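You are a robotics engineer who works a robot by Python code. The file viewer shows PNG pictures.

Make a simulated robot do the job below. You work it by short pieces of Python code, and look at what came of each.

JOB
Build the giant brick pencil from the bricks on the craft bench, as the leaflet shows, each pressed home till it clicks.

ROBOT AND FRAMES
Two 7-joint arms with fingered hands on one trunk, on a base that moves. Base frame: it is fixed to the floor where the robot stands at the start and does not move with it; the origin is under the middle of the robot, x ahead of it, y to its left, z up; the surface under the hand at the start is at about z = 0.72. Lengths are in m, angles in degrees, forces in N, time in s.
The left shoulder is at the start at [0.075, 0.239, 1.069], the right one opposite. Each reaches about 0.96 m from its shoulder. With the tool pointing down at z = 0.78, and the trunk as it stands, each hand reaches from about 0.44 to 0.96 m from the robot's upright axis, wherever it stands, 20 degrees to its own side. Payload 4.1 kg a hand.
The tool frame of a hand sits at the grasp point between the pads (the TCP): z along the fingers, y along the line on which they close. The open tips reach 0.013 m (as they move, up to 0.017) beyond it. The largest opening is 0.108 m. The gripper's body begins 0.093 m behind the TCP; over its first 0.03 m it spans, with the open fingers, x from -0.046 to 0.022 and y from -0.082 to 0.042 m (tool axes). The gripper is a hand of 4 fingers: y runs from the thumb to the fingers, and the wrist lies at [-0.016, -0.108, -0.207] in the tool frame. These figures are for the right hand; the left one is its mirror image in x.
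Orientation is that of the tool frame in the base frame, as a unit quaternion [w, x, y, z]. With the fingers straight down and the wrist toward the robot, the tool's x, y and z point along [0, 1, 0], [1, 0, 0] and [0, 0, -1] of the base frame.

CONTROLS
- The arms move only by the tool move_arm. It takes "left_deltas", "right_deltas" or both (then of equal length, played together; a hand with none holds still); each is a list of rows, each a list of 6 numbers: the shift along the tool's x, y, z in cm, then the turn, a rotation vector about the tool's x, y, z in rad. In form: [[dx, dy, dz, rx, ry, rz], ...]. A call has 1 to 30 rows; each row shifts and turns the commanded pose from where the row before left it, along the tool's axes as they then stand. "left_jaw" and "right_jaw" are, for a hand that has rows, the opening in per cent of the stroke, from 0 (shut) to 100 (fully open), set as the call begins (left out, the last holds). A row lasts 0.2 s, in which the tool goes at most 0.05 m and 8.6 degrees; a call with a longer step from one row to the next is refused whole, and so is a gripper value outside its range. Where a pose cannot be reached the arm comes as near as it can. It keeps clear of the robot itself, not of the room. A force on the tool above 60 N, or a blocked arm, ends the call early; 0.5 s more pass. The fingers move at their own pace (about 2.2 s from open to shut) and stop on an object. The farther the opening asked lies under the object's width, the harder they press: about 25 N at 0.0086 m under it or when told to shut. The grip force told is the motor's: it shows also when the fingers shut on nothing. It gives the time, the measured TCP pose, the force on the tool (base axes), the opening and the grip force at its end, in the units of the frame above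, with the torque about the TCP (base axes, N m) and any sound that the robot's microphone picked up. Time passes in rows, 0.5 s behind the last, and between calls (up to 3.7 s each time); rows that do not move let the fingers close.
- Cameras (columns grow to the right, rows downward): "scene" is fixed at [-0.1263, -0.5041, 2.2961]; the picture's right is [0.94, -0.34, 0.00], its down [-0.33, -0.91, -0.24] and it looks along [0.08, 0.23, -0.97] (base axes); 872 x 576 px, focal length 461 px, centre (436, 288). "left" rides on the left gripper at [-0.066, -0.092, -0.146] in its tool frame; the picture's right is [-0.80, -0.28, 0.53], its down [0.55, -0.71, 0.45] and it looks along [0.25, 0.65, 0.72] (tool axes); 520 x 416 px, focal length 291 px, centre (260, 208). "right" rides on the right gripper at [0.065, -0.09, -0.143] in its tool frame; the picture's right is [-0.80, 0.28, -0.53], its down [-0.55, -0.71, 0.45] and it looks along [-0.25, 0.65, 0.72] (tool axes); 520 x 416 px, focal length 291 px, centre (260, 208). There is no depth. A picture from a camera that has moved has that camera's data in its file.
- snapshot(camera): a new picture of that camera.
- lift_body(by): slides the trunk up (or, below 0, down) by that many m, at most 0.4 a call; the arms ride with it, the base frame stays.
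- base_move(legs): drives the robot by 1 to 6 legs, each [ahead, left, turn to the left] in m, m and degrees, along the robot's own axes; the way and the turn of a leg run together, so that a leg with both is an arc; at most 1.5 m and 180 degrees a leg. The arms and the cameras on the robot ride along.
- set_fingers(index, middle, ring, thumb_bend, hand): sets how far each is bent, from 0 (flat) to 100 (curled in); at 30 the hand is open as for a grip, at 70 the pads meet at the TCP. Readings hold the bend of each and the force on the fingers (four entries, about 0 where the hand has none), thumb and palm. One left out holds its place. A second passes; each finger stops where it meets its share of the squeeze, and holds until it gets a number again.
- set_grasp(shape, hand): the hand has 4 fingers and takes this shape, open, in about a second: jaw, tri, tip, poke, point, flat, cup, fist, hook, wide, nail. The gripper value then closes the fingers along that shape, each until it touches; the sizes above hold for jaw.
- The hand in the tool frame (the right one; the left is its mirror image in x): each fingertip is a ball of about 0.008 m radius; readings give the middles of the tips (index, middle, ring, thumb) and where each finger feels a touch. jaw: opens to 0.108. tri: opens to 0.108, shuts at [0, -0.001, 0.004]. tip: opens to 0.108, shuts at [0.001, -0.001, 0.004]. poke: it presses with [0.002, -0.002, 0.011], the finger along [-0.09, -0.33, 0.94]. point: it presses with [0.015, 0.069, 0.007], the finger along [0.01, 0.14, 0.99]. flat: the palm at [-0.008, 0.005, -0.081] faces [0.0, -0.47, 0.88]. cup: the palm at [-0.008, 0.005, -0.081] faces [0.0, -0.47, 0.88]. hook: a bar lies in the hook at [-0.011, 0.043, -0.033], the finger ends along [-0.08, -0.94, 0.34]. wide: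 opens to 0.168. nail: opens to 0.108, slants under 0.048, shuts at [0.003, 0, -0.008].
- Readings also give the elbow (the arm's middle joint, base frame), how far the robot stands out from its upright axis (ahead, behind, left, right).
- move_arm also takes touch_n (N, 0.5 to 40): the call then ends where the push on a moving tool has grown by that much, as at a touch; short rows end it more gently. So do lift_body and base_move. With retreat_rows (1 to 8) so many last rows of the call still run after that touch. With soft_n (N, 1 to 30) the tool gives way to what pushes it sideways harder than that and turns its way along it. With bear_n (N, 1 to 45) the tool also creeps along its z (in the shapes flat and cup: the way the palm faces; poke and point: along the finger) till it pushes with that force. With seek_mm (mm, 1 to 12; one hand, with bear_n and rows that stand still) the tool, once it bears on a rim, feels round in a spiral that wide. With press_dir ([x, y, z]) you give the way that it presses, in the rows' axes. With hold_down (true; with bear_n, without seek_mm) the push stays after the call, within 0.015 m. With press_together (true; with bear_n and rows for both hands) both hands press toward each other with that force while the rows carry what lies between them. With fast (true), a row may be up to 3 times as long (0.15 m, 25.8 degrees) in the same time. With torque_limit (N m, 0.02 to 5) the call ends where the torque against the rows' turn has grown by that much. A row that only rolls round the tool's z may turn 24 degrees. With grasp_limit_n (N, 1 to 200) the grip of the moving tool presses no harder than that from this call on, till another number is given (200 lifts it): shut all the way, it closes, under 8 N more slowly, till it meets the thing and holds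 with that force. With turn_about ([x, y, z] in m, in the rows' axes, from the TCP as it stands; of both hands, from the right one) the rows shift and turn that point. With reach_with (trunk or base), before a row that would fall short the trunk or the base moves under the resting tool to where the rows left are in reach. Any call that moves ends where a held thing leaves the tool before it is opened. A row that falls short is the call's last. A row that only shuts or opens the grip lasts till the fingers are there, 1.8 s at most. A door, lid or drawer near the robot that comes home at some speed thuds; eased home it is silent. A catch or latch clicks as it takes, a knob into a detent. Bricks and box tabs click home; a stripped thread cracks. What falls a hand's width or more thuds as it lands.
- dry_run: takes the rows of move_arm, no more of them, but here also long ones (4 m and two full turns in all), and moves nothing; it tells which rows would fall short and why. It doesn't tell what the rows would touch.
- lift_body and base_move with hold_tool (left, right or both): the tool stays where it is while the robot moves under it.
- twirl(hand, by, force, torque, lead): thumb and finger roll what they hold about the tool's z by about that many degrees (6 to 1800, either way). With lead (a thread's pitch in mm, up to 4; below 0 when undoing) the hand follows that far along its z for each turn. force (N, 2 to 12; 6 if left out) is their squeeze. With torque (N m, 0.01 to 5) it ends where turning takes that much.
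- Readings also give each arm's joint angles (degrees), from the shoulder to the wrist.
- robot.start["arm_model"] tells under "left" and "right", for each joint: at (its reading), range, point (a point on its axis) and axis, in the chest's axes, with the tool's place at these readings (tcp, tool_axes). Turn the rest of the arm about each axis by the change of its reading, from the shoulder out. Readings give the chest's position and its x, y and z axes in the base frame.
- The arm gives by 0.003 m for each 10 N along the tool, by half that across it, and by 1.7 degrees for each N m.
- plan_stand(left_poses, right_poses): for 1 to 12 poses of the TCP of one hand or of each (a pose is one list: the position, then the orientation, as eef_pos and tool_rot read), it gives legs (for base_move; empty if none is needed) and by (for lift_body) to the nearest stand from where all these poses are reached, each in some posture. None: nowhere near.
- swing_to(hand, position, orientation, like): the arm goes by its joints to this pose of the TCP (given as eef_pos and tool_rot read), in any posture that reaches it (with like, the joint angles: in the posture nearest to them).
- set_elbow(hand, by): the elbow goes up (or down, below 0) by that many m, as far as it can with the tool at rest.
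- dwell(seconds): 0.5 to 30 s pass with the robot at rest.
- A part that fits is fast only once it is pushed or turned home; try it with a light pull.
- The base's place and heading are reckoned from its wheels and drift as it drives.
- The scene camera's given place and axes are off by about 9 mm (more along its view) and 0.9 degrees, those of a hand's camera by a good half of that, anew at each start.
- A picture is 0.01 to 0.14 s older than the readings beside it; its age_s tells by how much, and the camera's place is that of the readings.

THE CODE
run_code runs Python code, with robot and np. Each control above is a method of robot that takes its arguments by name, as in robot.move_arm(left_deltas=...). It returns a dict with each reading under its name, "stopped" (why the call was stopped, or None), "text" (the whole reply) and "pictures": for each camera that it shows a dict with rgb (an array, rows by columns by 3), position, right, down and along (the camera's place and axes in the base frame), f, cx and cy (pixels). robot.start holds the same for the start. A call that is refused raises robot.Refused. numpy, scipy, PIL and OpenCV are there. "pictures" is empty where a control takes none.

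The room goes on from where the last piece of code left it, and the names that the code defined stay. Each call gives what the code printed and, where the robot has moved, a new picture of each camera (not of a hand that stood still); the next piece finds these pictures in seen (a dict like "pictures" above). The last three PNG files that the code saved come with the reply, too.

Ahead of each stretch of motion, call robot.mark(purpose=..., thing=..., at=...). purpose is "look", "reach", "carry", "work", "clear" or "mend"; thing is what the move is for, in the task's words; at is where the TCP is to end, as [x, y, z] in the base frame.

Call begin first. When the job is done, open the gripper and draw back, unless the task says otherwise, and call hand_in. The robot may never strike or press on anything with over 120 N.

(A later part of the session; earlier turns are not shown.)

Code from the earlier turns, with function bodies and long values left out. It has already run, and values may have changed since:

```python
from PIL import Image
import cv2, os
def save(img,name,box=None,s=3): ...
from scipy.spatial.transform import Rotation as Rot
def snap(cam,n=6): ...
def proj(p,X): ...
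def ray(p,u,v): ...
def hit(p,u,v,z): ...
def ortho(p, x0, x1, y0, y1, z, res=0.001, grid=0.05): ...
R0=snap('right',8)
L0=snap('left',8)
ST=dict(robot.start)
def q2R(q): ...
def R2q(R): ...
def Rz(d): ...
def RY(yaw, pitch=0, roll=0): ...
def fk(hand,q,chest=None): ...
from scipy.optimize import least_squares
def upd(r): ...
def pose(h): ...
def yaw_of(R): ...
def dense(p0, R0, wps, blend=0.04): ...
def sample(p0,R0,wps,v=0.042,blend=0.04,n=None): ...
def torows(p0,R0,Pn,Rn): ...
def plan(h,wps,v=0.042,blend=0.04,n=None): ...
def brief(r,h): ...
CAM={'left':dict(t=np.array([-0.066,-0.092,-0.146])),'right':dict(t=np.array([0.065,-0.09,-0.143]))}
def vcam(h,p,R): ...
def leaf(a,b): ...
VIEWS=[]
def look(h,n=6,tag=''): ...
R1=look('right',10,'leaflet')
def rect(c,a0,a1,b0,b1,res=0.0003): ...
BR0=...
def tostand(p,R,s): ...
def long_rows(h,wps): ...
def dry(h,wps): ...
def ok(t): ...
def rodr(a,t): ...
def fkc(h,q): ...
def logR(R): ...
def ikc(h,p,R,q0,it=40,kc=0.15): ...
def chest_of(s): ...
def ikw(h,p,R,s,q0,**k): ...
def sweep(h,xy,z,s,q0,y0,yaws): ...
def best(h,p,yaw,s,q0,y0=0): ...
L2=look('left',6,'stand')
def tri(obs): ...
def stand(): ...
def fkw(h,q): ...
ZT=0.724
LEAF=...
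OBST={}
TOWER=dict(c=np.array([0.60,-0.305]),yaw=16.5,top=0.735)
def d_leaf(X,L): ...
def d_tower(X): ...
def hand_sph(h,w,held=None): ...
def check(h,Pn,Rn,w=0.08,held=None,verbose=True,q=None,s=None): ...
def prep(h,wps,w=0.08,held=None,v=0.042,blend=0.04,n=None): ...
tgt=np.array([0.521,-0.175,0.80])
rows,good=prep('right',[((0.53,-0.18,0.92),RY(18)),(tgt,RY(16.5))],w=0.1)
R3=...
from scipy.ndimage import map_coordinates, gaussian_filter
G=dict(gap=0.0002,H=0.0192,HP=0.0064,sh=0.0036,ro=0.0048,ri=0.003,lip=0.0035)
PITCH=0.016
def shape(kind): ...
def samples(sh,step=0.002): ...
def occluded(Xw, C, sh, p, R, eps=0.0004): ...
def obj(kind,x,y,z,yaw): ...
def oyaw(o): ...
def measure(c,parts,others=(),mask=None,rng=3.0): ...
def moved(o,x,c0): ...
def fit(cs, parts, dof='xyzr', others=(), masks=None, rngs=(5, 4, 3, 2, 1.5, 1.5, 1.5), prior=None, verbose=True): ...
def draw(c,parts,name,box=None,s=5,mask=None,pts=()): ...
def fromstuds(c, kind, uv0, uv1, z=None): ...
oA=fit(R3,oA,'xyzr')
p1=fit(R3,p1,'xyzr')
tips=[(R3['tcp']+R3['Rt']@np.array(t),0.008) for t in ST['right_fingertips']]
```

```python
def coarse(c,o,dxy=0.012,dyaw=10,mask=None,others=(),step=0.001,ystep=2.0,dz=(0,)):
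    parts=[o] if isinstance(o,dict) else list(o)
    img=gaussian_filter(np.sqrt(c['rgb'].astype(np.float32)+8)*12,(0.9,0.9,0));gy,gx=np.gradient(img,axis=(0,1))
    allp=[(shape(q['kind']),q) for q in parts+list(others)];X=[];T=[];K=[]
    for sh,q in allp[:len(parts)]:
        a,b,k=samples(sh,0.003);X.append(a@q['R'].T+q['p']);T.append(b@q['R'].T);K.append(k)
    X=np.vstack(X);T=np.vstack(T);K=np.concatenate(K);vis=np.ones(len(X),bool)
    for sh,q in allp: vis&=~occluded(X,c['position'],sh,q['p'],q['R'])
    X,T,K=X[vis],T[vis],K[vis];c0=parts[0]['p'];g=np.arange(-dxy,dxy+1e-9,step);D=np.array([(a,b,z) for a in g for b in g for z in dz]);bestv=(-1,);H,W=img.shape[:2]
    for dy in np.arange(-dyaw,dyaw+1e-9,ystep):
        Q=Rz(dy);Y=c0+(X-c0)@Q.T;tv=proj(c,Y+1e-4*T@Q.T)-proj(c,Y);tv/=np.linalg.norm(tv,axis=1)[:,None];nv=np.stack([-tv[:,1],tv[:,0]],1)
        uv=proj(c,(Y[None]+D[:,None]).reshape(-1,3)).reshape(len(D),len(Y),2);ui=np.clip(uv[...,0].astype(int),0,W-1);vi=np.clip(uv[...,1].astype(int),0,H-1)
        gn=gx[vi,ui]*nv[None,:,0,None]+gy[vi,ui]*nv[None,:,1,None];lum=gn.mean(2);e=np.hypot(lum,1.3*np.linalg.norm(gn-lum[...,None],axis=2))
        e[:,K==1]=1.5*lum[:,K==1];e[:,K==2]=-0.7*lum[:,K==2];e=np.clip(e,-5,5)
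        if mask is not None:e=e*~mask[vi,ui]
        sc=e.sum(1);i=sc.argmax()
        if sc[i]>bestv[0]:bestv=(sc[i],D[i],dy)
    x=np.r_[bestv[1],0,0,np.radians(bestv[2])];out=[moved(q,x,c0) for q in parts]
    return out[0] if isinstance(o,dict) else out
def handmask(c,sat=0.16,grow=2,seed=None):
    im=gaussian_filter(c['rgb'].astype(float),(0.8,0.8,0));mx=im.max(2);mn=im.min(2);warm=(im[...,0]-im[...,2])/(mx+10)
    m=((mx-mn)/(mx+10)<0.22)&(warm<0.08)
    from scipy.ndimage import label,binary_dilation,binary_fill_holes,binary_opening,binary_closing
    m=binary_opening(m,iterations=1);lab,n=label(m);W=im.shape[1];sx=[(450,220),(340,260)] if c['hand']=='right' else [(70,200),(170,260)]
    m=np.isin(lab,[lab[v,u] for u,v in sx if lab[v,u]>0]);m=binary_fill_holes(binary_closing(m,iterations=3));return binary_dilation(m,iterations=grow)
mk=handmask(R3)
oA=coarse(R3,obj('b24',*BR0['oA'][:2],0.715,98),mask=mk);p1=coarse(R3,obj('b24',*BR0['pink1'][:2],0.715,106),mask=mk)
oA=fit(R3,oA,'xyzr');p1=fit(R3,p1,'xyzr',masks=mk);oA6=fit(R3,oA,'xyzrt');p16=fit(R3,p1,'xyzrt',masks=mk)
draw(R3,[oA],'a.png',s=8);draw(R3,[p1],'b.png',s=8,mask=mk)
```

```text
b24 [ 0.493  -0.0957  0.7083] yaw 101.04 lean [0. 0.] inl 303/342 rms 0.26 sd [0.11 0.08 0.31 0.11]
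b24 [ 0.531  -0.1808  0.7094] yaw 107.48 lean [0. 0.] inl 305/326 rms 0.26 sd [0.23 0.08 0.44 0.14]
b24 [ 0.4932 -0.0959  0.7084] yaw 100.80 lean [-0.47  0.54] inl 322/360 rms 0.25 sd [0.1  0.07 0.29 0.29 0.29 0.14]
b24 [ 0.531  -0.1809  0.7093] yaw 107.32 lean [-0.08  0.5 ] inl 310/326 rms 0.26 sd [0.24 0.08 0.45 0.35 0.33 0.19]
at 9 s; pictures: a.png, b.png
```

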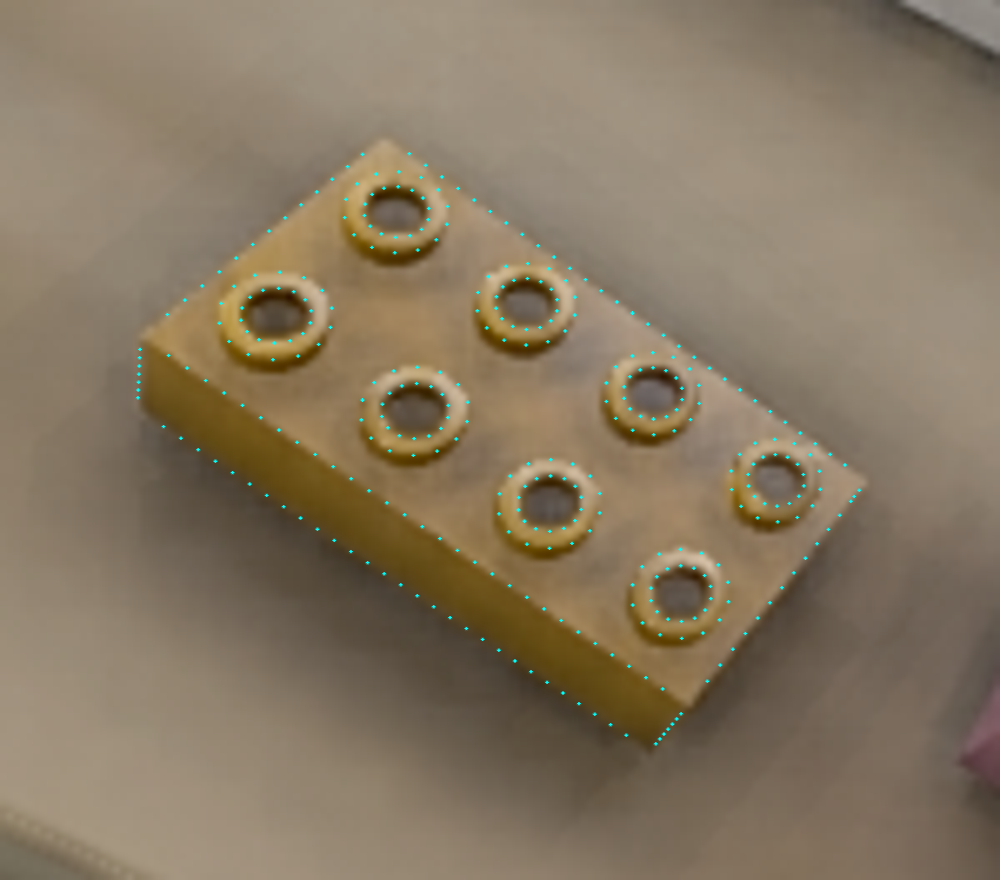

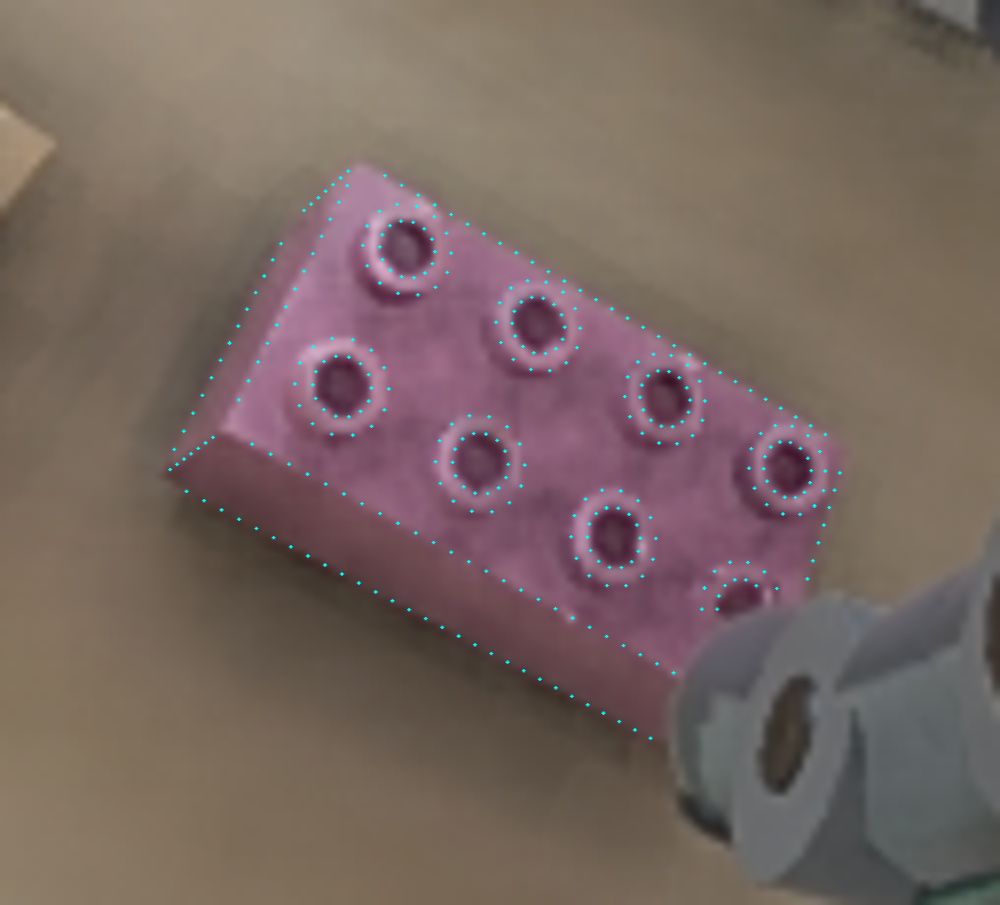

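```python
def find(c,kind,x,y,yaw,z=None,dxy=0.012,dyaw=8,dof='xyzr',mask='auto',dz=(0,),others=()):
    z=ZT if z is None else z
    mk=handmask(c) if isinstance(mask,str) else mask
    o=coarse(c,obj(kind,x,y,z,yaw),dxy,dyaw,mk,others,dz=dz);return fit(c,o,dof,others,mk,rngs=(2.5,2,1.5,1.5,1.5))
ZT=0.712
for c in (L0,L2):
    print(c['tag'],c['position']);a=find(c,'b24',0.572,0.313,63);b=find(c,'b24',0.592,0.408,0);g_=find(c,'b24',0.81,0.275,-45)
    if c is L0: g1=find(c,'p24',0.478,0.421,21);draw(c,[a,b,g1,g_],'a.png')
print('R0');ob=find(R0,'b24',0.78,-0.277,17);pl0=find(R0,'p66',0.603,-0.308,16.5);draw(R0,[ob,pl0],'b.png')
print('R3');pl3=find(R3,'p66',0.606,-0.311,16.5,dxy=0.007,dyaw=4);draw(R3,[pl3],'c.png',mask=mk)
print('R1');s4=find(R1,'s4',0.44,0.092,-80,dxy=0.015);s2=find(R1,'s2',0.46,0.02,100,dxy=0.015)
```

```text
start [0.4176 0.3948 1.1011]
b24 [0.5659 0.3164 0.7267] yaw 62.80 lean [0. 0.] inl 303/318 rms 0.28 sd [0.35 0.21 0.86 0.2 ]
b24 [0.5849 0.4078 0.7293] yaw 2.11 lean [0. 0.] inl 272/289 rms 0.24 sd [0.46 0.07 0.99 0.2 ]
b24 [0.7992 0.2835 0.7259] yaw -42.36 lean [0. 0.] inl 227/302 rms 0.28 sd [1.99 0.61 1.89 0.32]
p24 [0.4775 0.4214 0.7232] yaw 25.92 lean [0. 0.] inl 306/327 rms 0.25 sd [0.15 0.08 0.85 0.16]
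stand [0.4927 0.2469 1.2707]
b24 [0.5675 0.3185 0.7248] yaw 63.20 lean [0. 0.] inl 318/354 rms 0.28 sd [0.26 0.26 1.8  0.21]
b24 [0.5872 0.4089 0.7274] yaw 1.96 lean [0. 0.] inl 278/321 rms 0.26 sd [0.32 0.54 1.75 0.27]
b24 [0.7959 0.2873 0.7245] yaw -45.37 lean [0. 0.] inl 138/230 rms 0.30 sd [1.92 0.3  3.31 0.53]
R0
b24 [ 0.7859 -0.2819  0.7059] yaw 18.86 lean [0. 0.] inl 230/311 rms 0.28 sd [1.32 1.04 2.24 0.47]
p66 [ 0.6163 -0.315   0.7091] yaw 16.20 lean [0. 0.] inl 545/617 rms 0.28 sd [0.14 0.37 0.7  0.11]
R3
p66 [ 0.6037 -0.3108  0.7108] yaw 16.17 lean [0. 0.] inl 289/412 rms 0.29 sd [0.58 0.61 0.69 0.17]
R1
s4 [0.4451 0.0876 0.7142] yaw -79.08 lean [0. 0.] inl 173/191 rms 0.25 sd [0.23 0.25 0.79 0.14]
s2 [0.4675 0.0182 0.7161] yaw 106.19 lean [0. 0.] inl 107/126 rms 0.26 sd [0.33 0.14 1.21 0.34]
at 9 s; pictures: a.png, b.png, c.png
```

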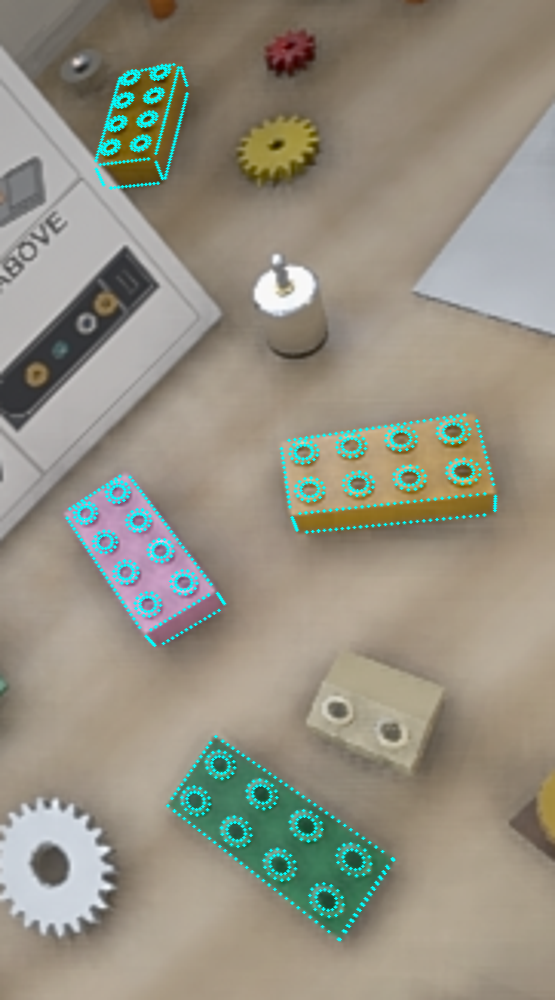

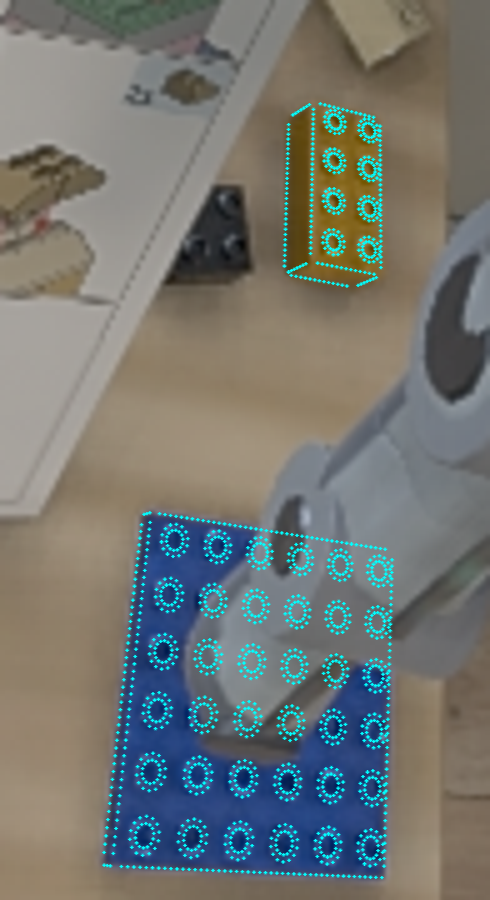

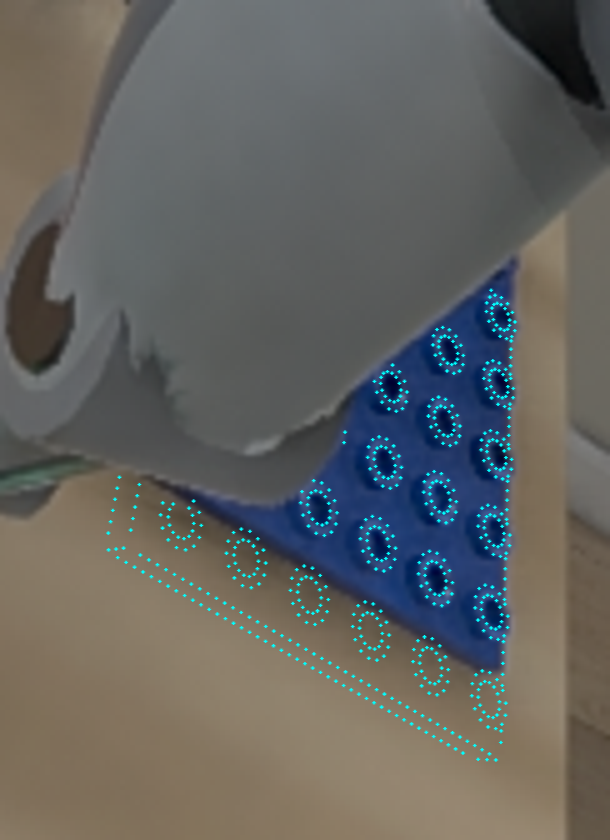

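```python
def zoom(c,box,s,name,gamma=0.6,grid=10):
    src=(255*(c['rgb']/255.)**gamma).astype(np.uint8)
    im=np.array(Image.fromarray(src).crop(box).resize(((box[2]-box[0])*s,(box[3]-box[1])*s),Image.BICUBIC))
    if grid:
        for u in range((box[0]//grid+1)*grid,box[2],grid):
            cv2.putText(im,str(u),((u-box[0])*s-12,12),0,0.4,(255,255,0),1)
            for v in range((box[1]//grid+1)*grid,box[3],grid): cv2.circle(im,((u-box[0])*s,(v-box[1])*s),1,(255,0,0),-1)
        for v in range((box[1]//grid+1)*grid,box[3],grid): cv2.putText(im,str(v),(0,(v-box[1])*s+4),0,0.4,(255,255,0),1)
    if name: Image.fromarray(im).save(name)
    return im
Image.fromarray(np.hstack([zoom(R3,(245,190,320,260),9,None),zoom(R0,(255,170,330,240),9,None)])).save('a.png')
Image.fromarray(np.hstack([zoom(L2,(185,165,260,240),9,None),zoom(L0,(185,165,260,240),9,None)])).save('b.png')
Image.fromarray(np.hstack([zoom(R0,(220,340,280,400),8,None),zoom(L2,(245,352,305,412),8,None),zoom(R3,(225,295,285,355),8,None)])).save('c.png')
for c,t in ((R0,robot.start['right_fingertips']),(R3,ST['right_fingertips']),(L0,robot.start['left_fingertips'])):
    h=c['hand'];tn=np.array([0.065,-0.09,-0.143]) if h=='right' else np.array([-0.066,-0.092,-0.146])
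    v=dict(position=tn,right=CAM[h]['R'][:,0],down=CAM[h]['R'][:,1],along=CAM[h]['R'][:,2],f=290.7,cx=260,cy=208);print(proj(v,t).round(1).tolist(),(290.7*0.008/((np.array(t)-tn)@v['along'])).round(1))
```

```text
[[272.0, 193.7], [291.0, 207.4], [313.4, 218.3], [237.4, 380.3]] [10.7 10.4 10.4 16.5]
[[262.6, 216.9], [284.9, 230.9], [306.8, 241.8], [245.1, 332.2]] [11.5 11.2 11.1 15. ]
[[248.9, 196.0], [228.5, 207.9], [208.0, 218.1], [283.5, 379.1]] [10.5 10.2 10.2 16.1]
at 9 s; pictures: a.png, b.png, c.png
```

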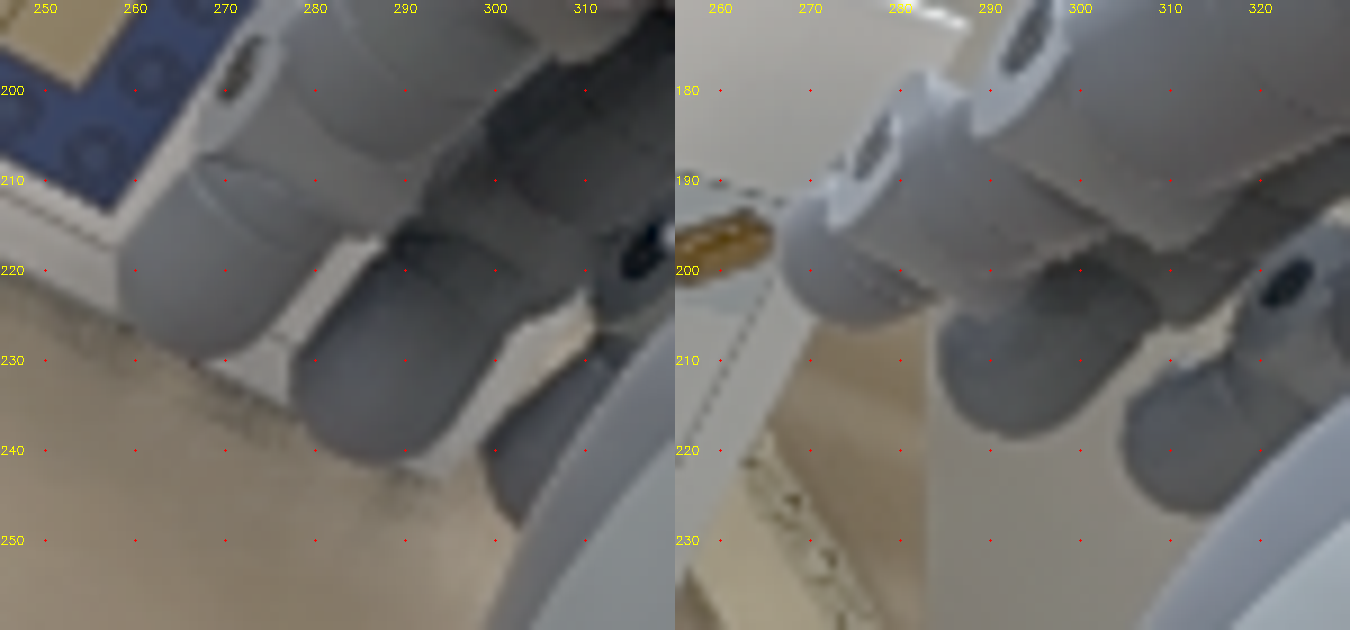

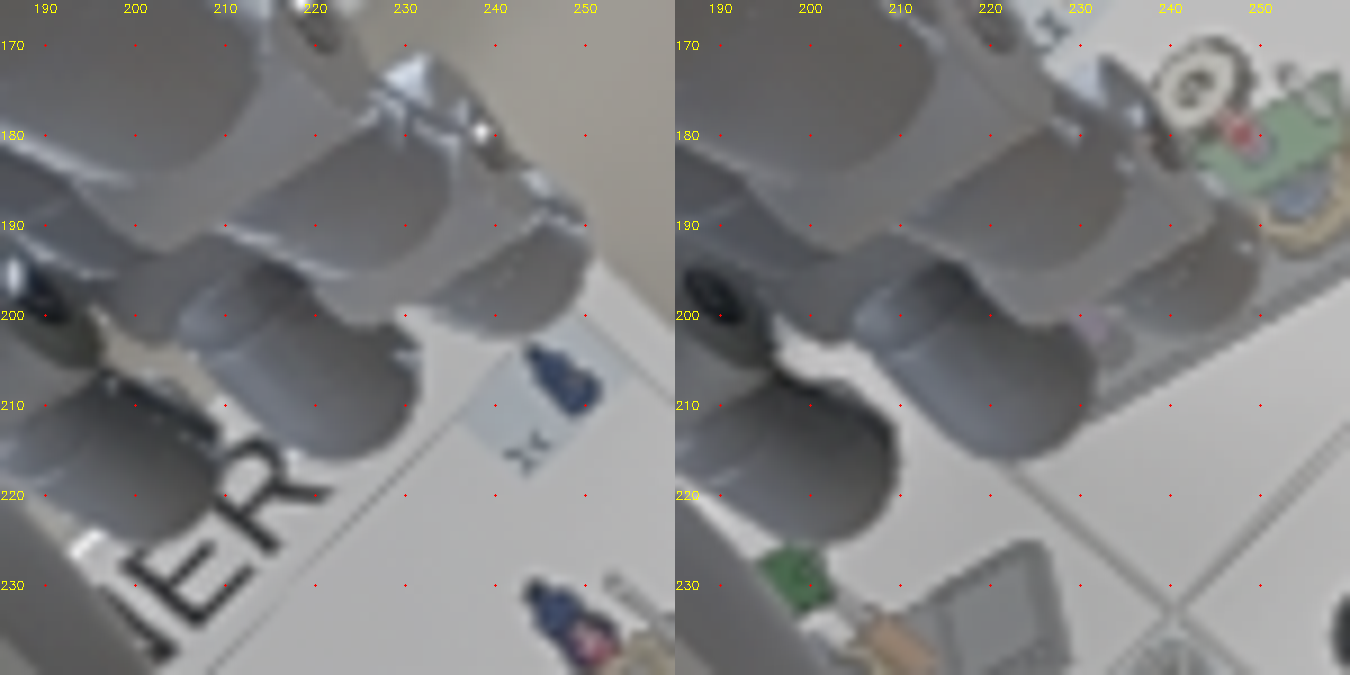

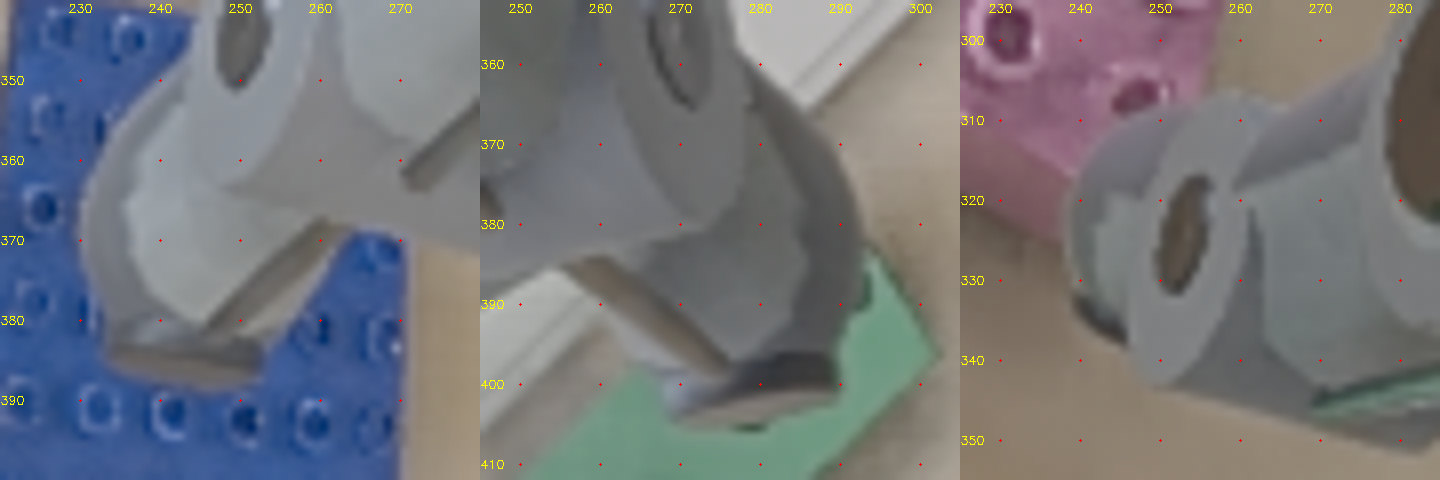

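```python
def sc_all(items):
    s=0;n=0
    for c,o,m in items: fit(c,o,'xyzrt',masks=m,rngs=(1.5,1.5,1.5),verbose=False);s+=fit.score
    return s
items=[(R3,oA,None),(R3,p1,mk),(L0,find(L0,'b24',0.566,0.316,63,z=0.726,dxy=0.003,dyaw=2),None)]
for key,vals in (('sh',(0.003,0.0034,0.0038,0.0042,0.0046,0.005)),('ro',(0.0044,0.0046,0.0048,0.005)),('ri',(0.0026,0.0028,0.003,0.0032)),('gap',(0,0.0001,0.0002,0.0003)),('H',(0.0184,0.0188,0.0192,0.0196,0.02))):
    sc=[]
    for v in vals: G[key]=v;sc.append(sc_all(items))
    print(key,dict(zip(vals,np.round(sc))));G[key]=vals[int(np.argmax(sc))]
print(G)
items=[(L0,g1,None),(R0,pl0,handmask(R0))]
for v in (0.0056,0.0064,0.0072,0.008,0.0096): G['HP']=v;print(v,sc_all([(c,dict(o,p=o['p']+[0,0,0.0064-v]),m) for c,o,m in items]))
G['HP']=0.0064
draw(R1,[s4,s2],'a.png',s=8)
```

```text
b24 [0.5659 0.3164 0.7267] yaw 62.80 lean [0. 0.] inl 303/318 rms 0.28 sd [0.35 0.21 0.86 0.2 ]
sh {0.003: np.float64(534.0), 0.0034: np.float64(572.0), 0.0038: np.float64(599.0), 0.0042: np.float64(604.0), 0.0046: np.float64(602.0), 0.005: np.float64(589.0)}
ro {0.0044: np.float64(612.0), 0.0046: np.float64(625.0), 0.0048: np.float64(604.0), 0.005: np.float64(571.0)}
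ri {0.0026: np.float64(605.0), 0.0028: np.float64(642.0), 0.003: np.float64(625.0), 0.0032: np.float64(561.0)}
gap {0: np.float64(615.0), 0.0001: np.float64(629.0), 0.0002: np.float64(642.0), 0.0003: np.float64(652.0)}
H {0.0184: np.float64(654.0), 0.0188: np.float64(654.0), 0.0192: np.float64(652.0), 0.0196: np.float64(645.0), 0.02: np.float64(641.0)}
{'gap': 0.0003, 'H': 0.0188, 'HP': 0.0064, 'sh': 0.0042, 'ro': 0.0046, 'ri': 0.0028, 'lip': 0.0035}
0.0056 539.1421888024527
0.0064 537.011379112586
0.0072 530.7485502690057
0.008 527.3290174549929
0.0096 521.9410149696271
at 9 s; pictures: a.png
```

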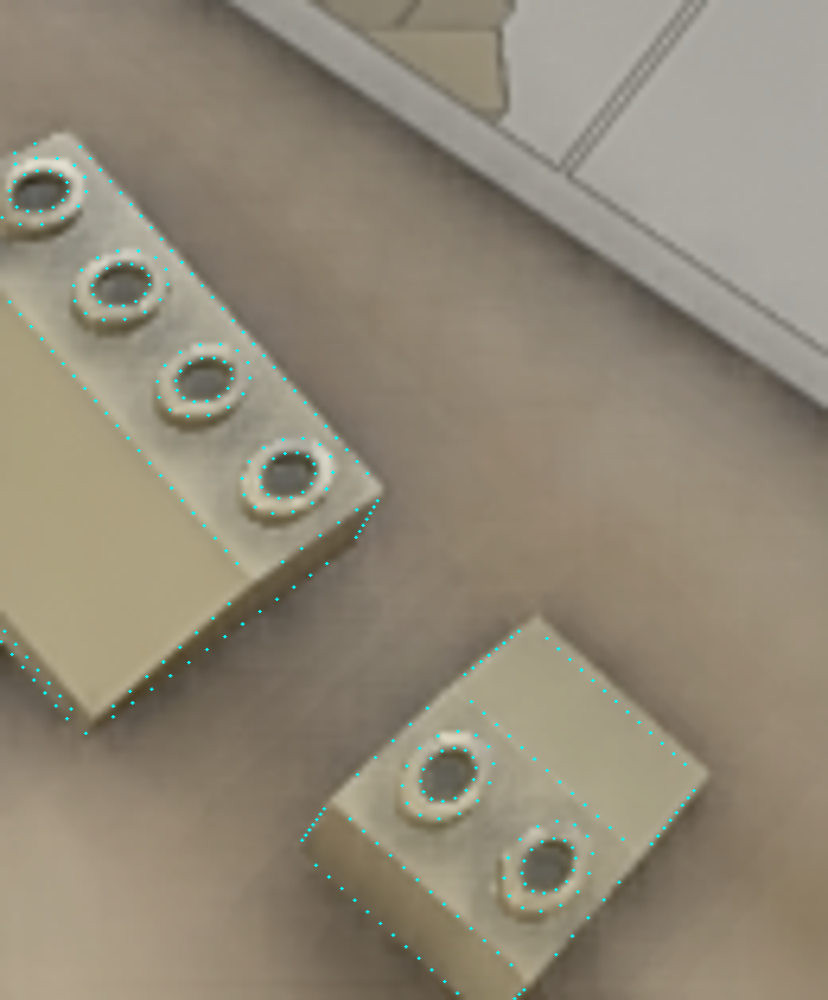

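```python
G.update(gap=0.00025,H=0.0192,HP=0.0064,sh=0.0044,ro=0.0046,ri=0.0028,lip=0.005)
for c in VIEWS: c['raw']={k:np.array(c[k]) for k in ('position','right','down','along')}
CAL={'left':np.zeros(6),'right':np.zeros(6)}
TN={'right':np.array([0.0647,-0.090,-0.1437]),'left':np.array([-0.0655,-0.092,-0.1465])}
def orth(M): return Rot.from_matrix(M).as_matrix()
for h in CAM: CAM[h]['R']=orth(CAM[h]['R'])
def rawM(c): return orth(np.stack([c['raw'][k] for k in ('right','down','along')],1))
def truecam(c,d):   # d in camera axes
    M=rawM(c);return c['raw']['position']+M@d[:3],M@Rot.from_rotvec(d[3:]).as_matrix()
def apply(c):
    P_,M=truecam(c,CAL[c['hand']]);c['position']=P_;c['right'],c['down'],c['along']=M.T
    c['Rc']=rawM(c)@CAM[c['hand']]['R'].T;c['pc']=c['raw']['position']-c['Rc']@TN[c['hand']];return c
def look(h,n=6,tag=''):
    c=snap(h,n);p,R=pose(h);c.update(tcp=p,Rt=R,hand=h,tag=tag,id=len(VIEWS),tips=np.array(ST[h+'_fingertips']),epoch=EPOCH,w=ST[h+'_gripper_width']);c['raw']={k:np.array(c[k]) for k in ('position','right','down','along')};VIEWS.append(c);return apply(c)
EPOCH=1
for c in VIEWS: c['epoch']=0 if c['id']<3 else 1;apply(c)
OBS=[]
def addobs(c,name,o,mask=None,others=(),lift=0.0):
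    o6=fit(c,o,'xyzrt',others,mask,rngs=(1.5,1.5,1.5),prior=[0,0,0,0.05,0.05,0],verbose=False);q=o6 if isinstance(o6,dict) else o6[0]
    M=np.stack([c['right'],c['down'],c['along']],1);hh=shape(q['kind'])['h'];c0=q['p']+q['R']@[0,0,hh];B=np.kron(np.eye(2),M.T)
    cov=B@fit.cov@B.T*2.5**2;OBS.append(dict(view=c['id'],name=name,t=M.T@(c0-c['position']),R=M.T@q['R'],L=np.linalg.cholesky(np.linalg.inv(cov)).T,top=hh+lift,init=(c0[0],c0[1],np.radians(oyaw(q)))))
ZT=0.71
for c,name,kind,x,y,yaw,z in [(R3,'oA','b24',0.493,-0.0957,101,0.7083),(R3,'pink1','b24',0.531,-0.1808,107.5,0.7094),(R3,'plate','p66',0.619,-0.3063,16.2,0.7108),(R0,'plate','p66',0.6163,-0.315,16.2,0.709),(R0,'oB','b24',0.7859,-0.2819,18.9,0.706),(R0,'pink1','b24',0.53,-0.186,107.5,0.709),(R0,'oA','b24',0.492,-0.101,101,0.709),
  (R1,'s4a','s4',0.4451,0.0876,-79,0.714),(R1,'s2a','s2',0.4675,0.0182,106,0.716),(R1,'pink2','b24',0.598,0.41,2,0.712),
  (L0,'oC','b24',0.5659,0.3164,62.8,0.7267),(L0,'pink2','b24',0.5849,0.4078,2,0.729),(L0,'oG','b24',0.7992,0.2835,-42.4,0.726),(L0,'green1','p24',0.4775,0.4214,26,0.7232),(L2,'oC','b24',0.5675,0.3185,63,0.7248),(L2,'pink2','b24',0.5872,0.4089,2,0.727)]:
    print(c['tag'],name,end=' ');m=handmask(c);o=find(c,kind,x,y,yaw,z,dxy=0.015 if (c is R1 and name=='pink2') else 0.004,dyaw=2,mask=m);addobs(c,name,o,m)
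TIPOBS=[('right',ST['right_fingertips'][:3],[(267.2,220.8),(286.5,232.5),(307.5,241.3)]),('right',robot.start['right_fingertips'][:3],[(275.2,197.5),(293,209.8),(313.4,218.5)]),('left',robot.start['left_fingertips'][:3],[(241.3,193),(222.5,207),(200.5,216.3)])]
EXTRA=[]
ZPRI=[0.72,0.004]
def calibrate(verbose=True):
    global ZT,WORLD
    names=sorted({o['name'] for o in OBS});vids=sorted({o['view'] for o in OBS});ne=EPOCH+1
    x0=np.r_[CAL['left'],CAL['right'],0.72,np.zeros(3),np.zeros(3*ne),np.concatenate([[o for o in OBS if o['name']==n][-1]['init'] for n in names]),np.zeros(6*len(vids))]
    i1=16+3*ne;i2=i1+3*len(names)
    def res(x):
        cal={'left':x[:6],'right':x[6:12]};zt=x[12];vo=x[13:16];r=[x[:3]/[.005,.005,.012],x[3:6]/.008,x[6:9]/[.005,.005,.012],x[9:12]/.008,[(zt-ZPRI[0])/ZPRI[1]],vo/0.0015]
        ep=x[16:i1].reshape(-1,3)
        for e in range(ne): r.append(ep[e]/([1e-5]*3 if e==EPOCH else [.004,.004,.005]))
        r.append((x[i2:].reshape(-1,6)/[.0005,.0005,.0005,.0012,.0012,.0012]).ravel())
        cams={}
        for k,v in enumerate(vids):
            c=VIEWS[v];P_,M=truecam(c,cal[c['hand']]+x[i2+6*k:i2+6*k+6]);e=ep[c['epoch']];Q=rodr((0,0,1),e[2]);cams[v]=(Q@P_+[e[0],e[1],0],Q@M)
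        for o in OBS:
            k=names.index(o['name']);a=x[i1+3*k:i1+3*k+3];P_,M=cams[o['view']]
            r.append(o['L']@np.r_[M.T@(np.array([a[0],a[1],zt+o['top']])-P_)-o['t'],logR(M.T@rodr((0,0,1),a[2])@o['R'].T)])
        for h,T,uv in TIPOBS:
            d=cal[h];M=CAM[h]['R']@Rot.from_rotvec(d[3:]).as_matrix();P_=TN[h]+CAM[h]['R']@d[:3];Y=(np.array(T)+vo*[1 if h=='right' else -1,1,1]-P_)@M
            r.append(((Y[:,:2]/Y[:,2:]*290.7+[260,208])-uv).ravel()/0.8)
        for h,tc,ax,val,sd in EXTRA:   # a point given in camera axes has a known tool coordinate
            d=cal[h];Y=TN[h]+CAM[h]['R']@(d[:3]+Rot.from_rotvec(d[3:]).as_matrix()@tc);r.append([(Y[ax]-val)/sd])
        return np.concatenate(r)
    s=least_squares(res,x0,loss='soft_l1',f_scale=1.5,x_scale=0.001);x=s.x;sd=np.sqrt(np.diag(np.linalg.inv(s.jac.T@s.jac)))
    CAL['left']=x[:6];CAL['right']=x[6:12];ZT=x[12];WORLD={n:(round(x[i1+3*k],4),round(x[i1+3*k+1],4),round(np.degrees(x[i1+3*k+2]),1)) for k,n in enumerate(names)}
    k_=np.array([1e3]*3+[57.3]*3)
    if verbose:
        for h,i in (('left',0),('right',6)):print(h,(x[i:i+6]*k_).round(2),'+-',(sd[i:i+6]*k_).round(2),'tool',(1e3*CAM[h]['R']@x[i:i+3]).round(1))
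        print('ZT %.4f +- %.4f'%(ZT,sd[12]),'tipoff',(x[13:16]*1e3).round(1),'drift',(x[16:i1].reshape(-1,3)*[1e3,1e3,57]).round(2).tolist(),'chi',round(2*s.cost),len(s.fun)-len(x));print({n:tuple(float(a) for a in v) for n,v in WORLD.items()})
    for c in VIEWS:apply(c)
calibrate()
```

```text
pink1 oA b24 [ 0.4928 -0.0958  0.7086] yaw 101.08 lean [0. 0.] inl 323/345 rms 0.22 sd [0.11 0.07 0.3  0.1 ]
pink1 pink1 b24 [ 0.5305 -0.1805  0.7099] yaw 107.59 lean [0. 0.] inl 312/330 rms 0.21 sd [0.23 0.08 0.43 0.13]
pink1 plate p66 [ 0.6187 -0.3063  0.7109] yaw 15.97 lean [0. 0.] inl 354/394 rms 0.29 sd [0.5  0.53 0.61 0.15]
start plate p66 [ 0.616  -0.3144  0.7099] yaw 16.12 lean [0. 0.] inl 564/614 rms 0.26 sd [0.14 0.38 0.71 0.1 ]
start oB b24 [ 0.7849 -0.2811  0.7071] yaw 19.63 lean [0. 0.] inl 250/315 rms 0.29 sd [1.3  1.03 2.21 0.45]
start pink1 b24 [ 0.5281 -0.1874  0.7129] yaw 107.40 lean [0. 0.] inl 203/214 rms 0.23 sd [0.15 0.5  1.94 0.2 ]
start oA b24 [ 0.4904 -0.1043  0.6973] yaw 100.67 lean [0. 0.] inl 148/167 rms 0.25 sd [0.08 0.16 2.54 0.22]
leaflet s4a s4 [0.4454 0.0877 0.7134] yaw -79.14 lean [0. 0.] inl 181/192 rms 0.19 sd [0.2  0.23 0.7  0.14]
leaflet s2a s2 [0.4674 0.0181 0.7161] yaw 105.89 lean [0. 0.] inl 109/138 rms 0.24 sd [0.33 0.14 1.17 0.34]
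leaflet pink2 b24 [0.5989 0.4031 0.7112] yaw 2.38 lean [0. 0.] inl 283/315 rms 0.27 sd [0.72 1.38 0.97 0.32]
start oC b24 [0.5652 0.3168 0.728 ] yaw 62.92 lean [0. 0.] inl 300/317 rms 0.23 sd [0.34 0.2  0.81 0.18]
start pink2 b24 [0.5842 0.4077 0.7304] yaw 2.12 lean [0. 0.] inl 280/291 rms 0.20 sd [0.43 0.07 0.95 0.19]
start oG b24 [0.8003 0.2832 0.7244] yaw -42.51 lean [0. 0.] inl 248/306 rms 0.28 sd [1.86 0.57 1.76 0.3 ]
start green1 p24 [0.4772 0.4213 0.7248] yaw 26.01 lean [0. 0.] inl 318/328 rms 0.23 sd [0.15 0.08 0.83 0.16]
stand oC b24 [0.5671 0.318  0.7274] yaw 63.14 lean [0. 0.] inl 338/354 rms 0.27 sd [0.26 0.25 1.75 0.2 ]
stand pink2 b24 [0.5869 0.4085 0.7288] yaw 2.02 lean [0. 0.] inl 299/325 rms 0.23 sd [0.31 0.53 1.72 0.26]
left [ 4.84  0.52  2.26 -0.28  0.32  0.2 ] +- [1.85 1.65 2.98 0.29 0.33 0.29] tool [-3.  -0.3  4.4]
right [ -3.1   -3.28 -18.18  -0.27  -0.25   0.54] +- [1.45 1.72 2.59 0.25 0.16 0.19] tool [  8.8 -10.4 -12.9]
ZT 0.7213 +- 0.0020 tipoff [ 0.1 -0.   0.1] drift [[1.08, 1.07, 0.06], [-0.0, -0.0, -0.0]] chi 39 84
{'green1': (0.4745, 0.4194, 25.9), 'oA': (0.4795, -0.0895, 100.5), 'oB': (0.7706, -0.267, 19.7), 'oC': (0.5631, 0.3147, 63.0), 'oG': (0.793, 0.2823, -42.7), 'pink1': (0.5168, -0.1746, 107.0), 'pink2': (0.5833, 0.4059, 1.9), 'plate': (0.6036, -0.3008, 15.7), 's2a': (0.4515, 0.0218, 105.8), 's4a': (0.4289, 0.0915, -79.5)}
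at 9 s; pictures: none, as the robot has not moved
```

```python
def relrows(c,wps,v=0.03,blend=0.02,n=None):
    Pn,Rn=sample(c['pc'],c['Rc'],wps,v,blend,n);return torows(c['pc'],c['Rc'],Pn,Rn)
def mv(h,rows,jaw=None,show=True,**k):
    a={h+'_deltas':rows}
    if jaw is not None:a[h+'_jaw']=jaw
    r=upd(robot.move_arm(**a,**k))
    if show:brief(r,h)
    return r
def fingers(h):
    print('   ',{k[len(h)+1:]:v for k,v in ST.items() if k.startswith(h) and ('finger' in k or 'touch' in k or 'bend' in k)})
m=handmask(R3);p1=find(R3,'b24',*WORLD['pink1'],dxy=0.003,dyaw=2,mask=m)
g=np.array([p1['p'][0],p1['p'][1],ZT+0.0185]);Rg=RY(oyaw(p1)-90);g=g+Rg@[0.001,0,0];print(g,R3['pc'],R3['tcp'])
robot.mark(purpose='reach',thing='the first pink brick',at=list(g))
r=upd(robot.set_grasp(shape='tri',hand='right'));fingers('right')
r=mv('right',relrows(R3,[(g+[0,0,0.025],Rg),(g,Rg)],v=0.016),jaw=52);fingers('right')
R4=look('right',6,'pink1 down');m=handmask(R4);q=fit(R4,p1,'xyzr',masks=m);print(R4['pc'],R4['Rc'].T@(q['p']-R4['pc']))
draw(R4,[q],'a.png',mask=m,s=6)
```

```text
b24 [ 0.5168 -0.1746  0.7214] yaw 106.98 lean [0. 0.] inl 314/327 rms 0.18 sd [0.21 0.08 0.4  0.13]
[ 0.5164702  -0.1736256   0.73980722] [ 0.51952598 -0.17753442  0.79927605] [ 0.5191 -0.1776  0.7999]
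    {'bend': [31.0, 30.0, 92.0, 30.0], 'finger forces': [0.0, 0.0, 0.0, 0.0, 0.0, 0.0], 'fingertips': [[0.0101, 0.0605, 0.0046], [-0.0099, 0.0614, 0.0044], [-0.027, -0.0088, -0.0553], [-0.0061, -0.0614, 0.0022]]}
right t 11.9 p [ 0.5166 -0.1731  0.7407] yaw 16.8 tilt [ 0.1 -0.1] F [0.2, 0.3, -0.5] M [0.03, 0.02, -0.01] w 0.0554 g 0.0 stop None ["right joints allow a turn about the tool's z of: [340.0, -140.0]"]
   q [52.0, 35.3, -84.2, 115.7, -163.8, 75.1, -96.1] elbow [0.4587, -0.5379, 1.0553] chest [0.0799, -0.1475, 1.2369]
    {'bend': [50.0, 49.0, 95.0, 49.0], 'finger forces': [0.1, 0.0, 0.0, 0.0, 0.1, 0.1], 'fingertips': [[0.0097, 0.0354, 0.0038], [-0.0107, 0.0363, 0.0044], [-0.0273, -0.0083, -0.0602], [-0.0037, -0.0368, 0.0032]]}
b24 [ 0.5164 -0.1755  0.7209] yaw 106.97 lean [0. 0.] inl 244/260 rms 0.24 sd [0.27 0.08 0.38 0.16]
[ 0.51649075 -0.17412001  0.7402429 ] [-0.00126156 -0.00045845  0.01934418]
at 12 s; pictures: scene, right, a.png
```

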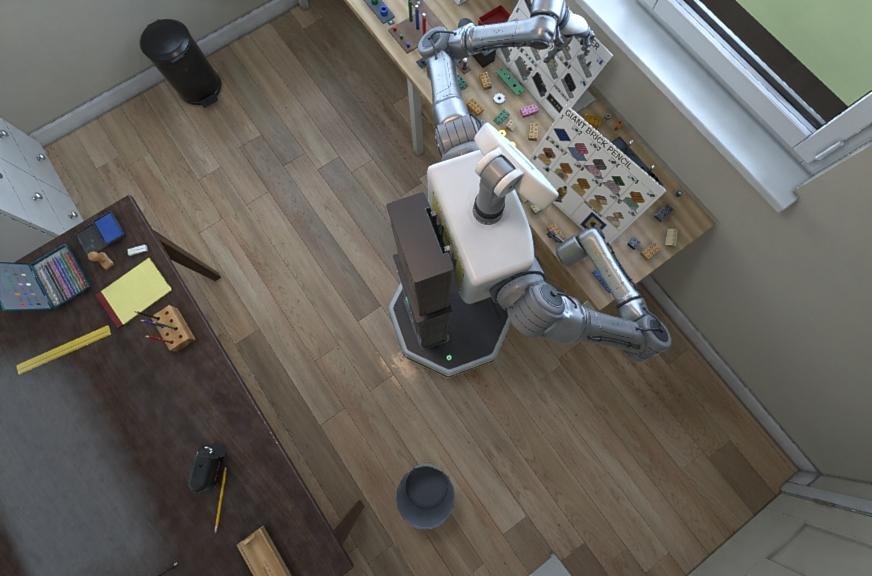

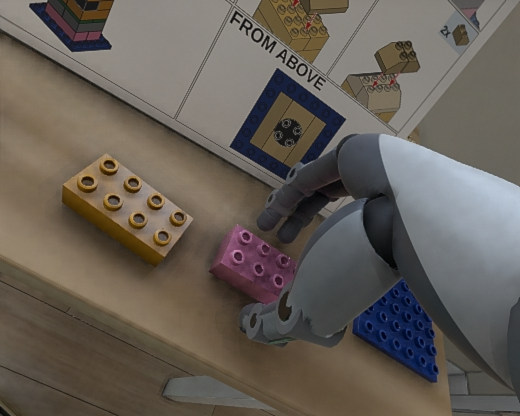

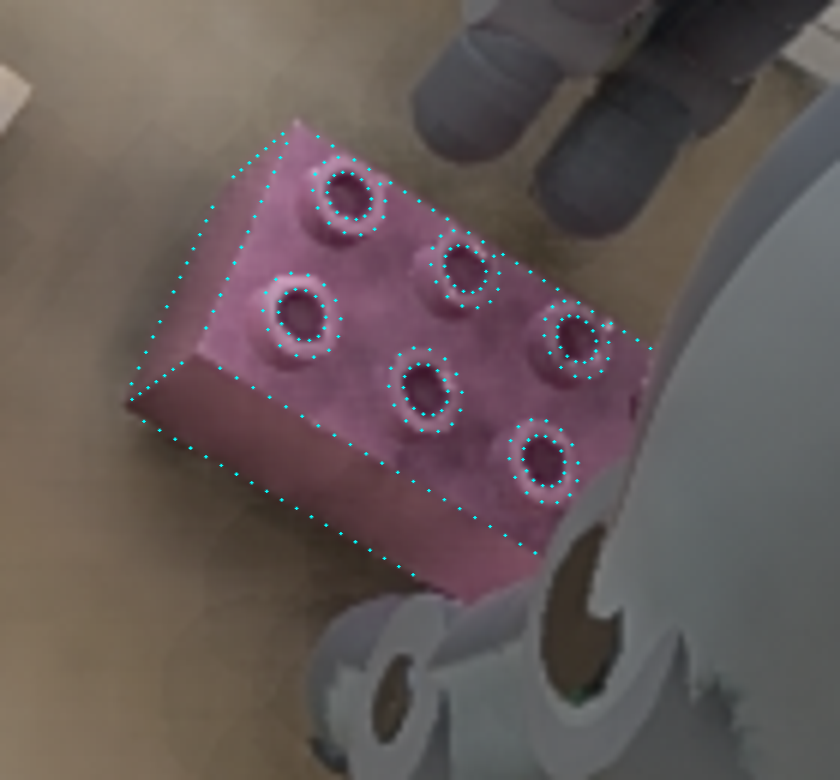

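```python
addobs(R4,'pink1',q,m)
oA=find(R4,'b24',*WORLD['oA'],dxy=0.002,dyaw=2,mask=m);addobs(R4,'oA',oA,m)
pl=find(R4,'p66',*WORLD['plate'],dxy=0.004,dyaw=2,mask=m);addobs(R4,'plate',pl,m)
robot.mark(purpose='reach',thing='the first pink brick',at=list(g))
r=mv('right',[[0]*6],jaw=18);fingers('right')
R5=look('right',6,'pink1 held');m=handmask(R5);q=fit(R5,q,'xyzrt',masks=m)
def inhand(c,o):
    t=c['Rc'].T@(o['p']-c['pc']);R=c['Rc'].T@o['R'];print('  in hand',(t*1e3).round(1),'z axis',np.degrees(R[:2,2]).round(2),'x axis angle %.2f'%np.degrees(np.arctan2(R[1,0],R[0,0])));return t,R
inhand(R5,q);draw(R5,[q],'a.png',mask=m,s=6)
```

```text
b24 [ 0.4789 -0.0903  0.7212] yaw 100.46 lean [0. 0.] inl 280/318 rms 0.25 sd [0.1  0.06 0.19 0.1 ]
p66 [ 0.6022 -0.3009  0.722 ] yaw 15.71 lean [0. 0.] inl 586/625 rms 0.31 sd [0.3  0.31 0.28 0.09]
right t 13.4 p [ 0.5162 -0.1728  0.741 ] yaw 16.8 tilt [ 0.1 -0.1] F [0.1, 1.0, 0.5] M [-0.01, 0.01, -0.03] w 0.0243 g 22.4 stop None ["right joints allow a turn about the tool's z of: [340.0, -140.0]"]
   q [52.0, 35.3, -84.2, 115.8, -163.8, 75.2, -96.1] elbow [0.4587, -0.5379, 1.0553] chest [0.0799, -0.1475, 1.2369]
    {'bend': [61.0, 61.0, 99.0, 59.0], 'finger forces': [11.5, 10.8, 0.0, 0.0, 22.2, 0.0], 'fingertips': [[0.0098, 0.02, 0.0041], [-0.0106, 0.0204, 0.0037], [-0.0274, -0.007, -0.0659], [-0.0013, -0.0219, 0.0029]], 'touch': [[0.0098, 0.0149, 0.0038], [-0.0103, 0.0152, 0.0038], None, [-0.0013, -0.016, 0.0027]]}
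b24 [ 0.515  -0.1759  0.721 ] yaw 108.27 lean [0.32 0.59] inl 202/216 rms 0.22 sd [0.34 0.09 0.47 0.34 0.39 0.22]
  in hand [-1.7 -1.6 19.6] z axis [0.49 0.59] x axis angle -1.45
at 13 s; pictures: scene, right, a.png
```

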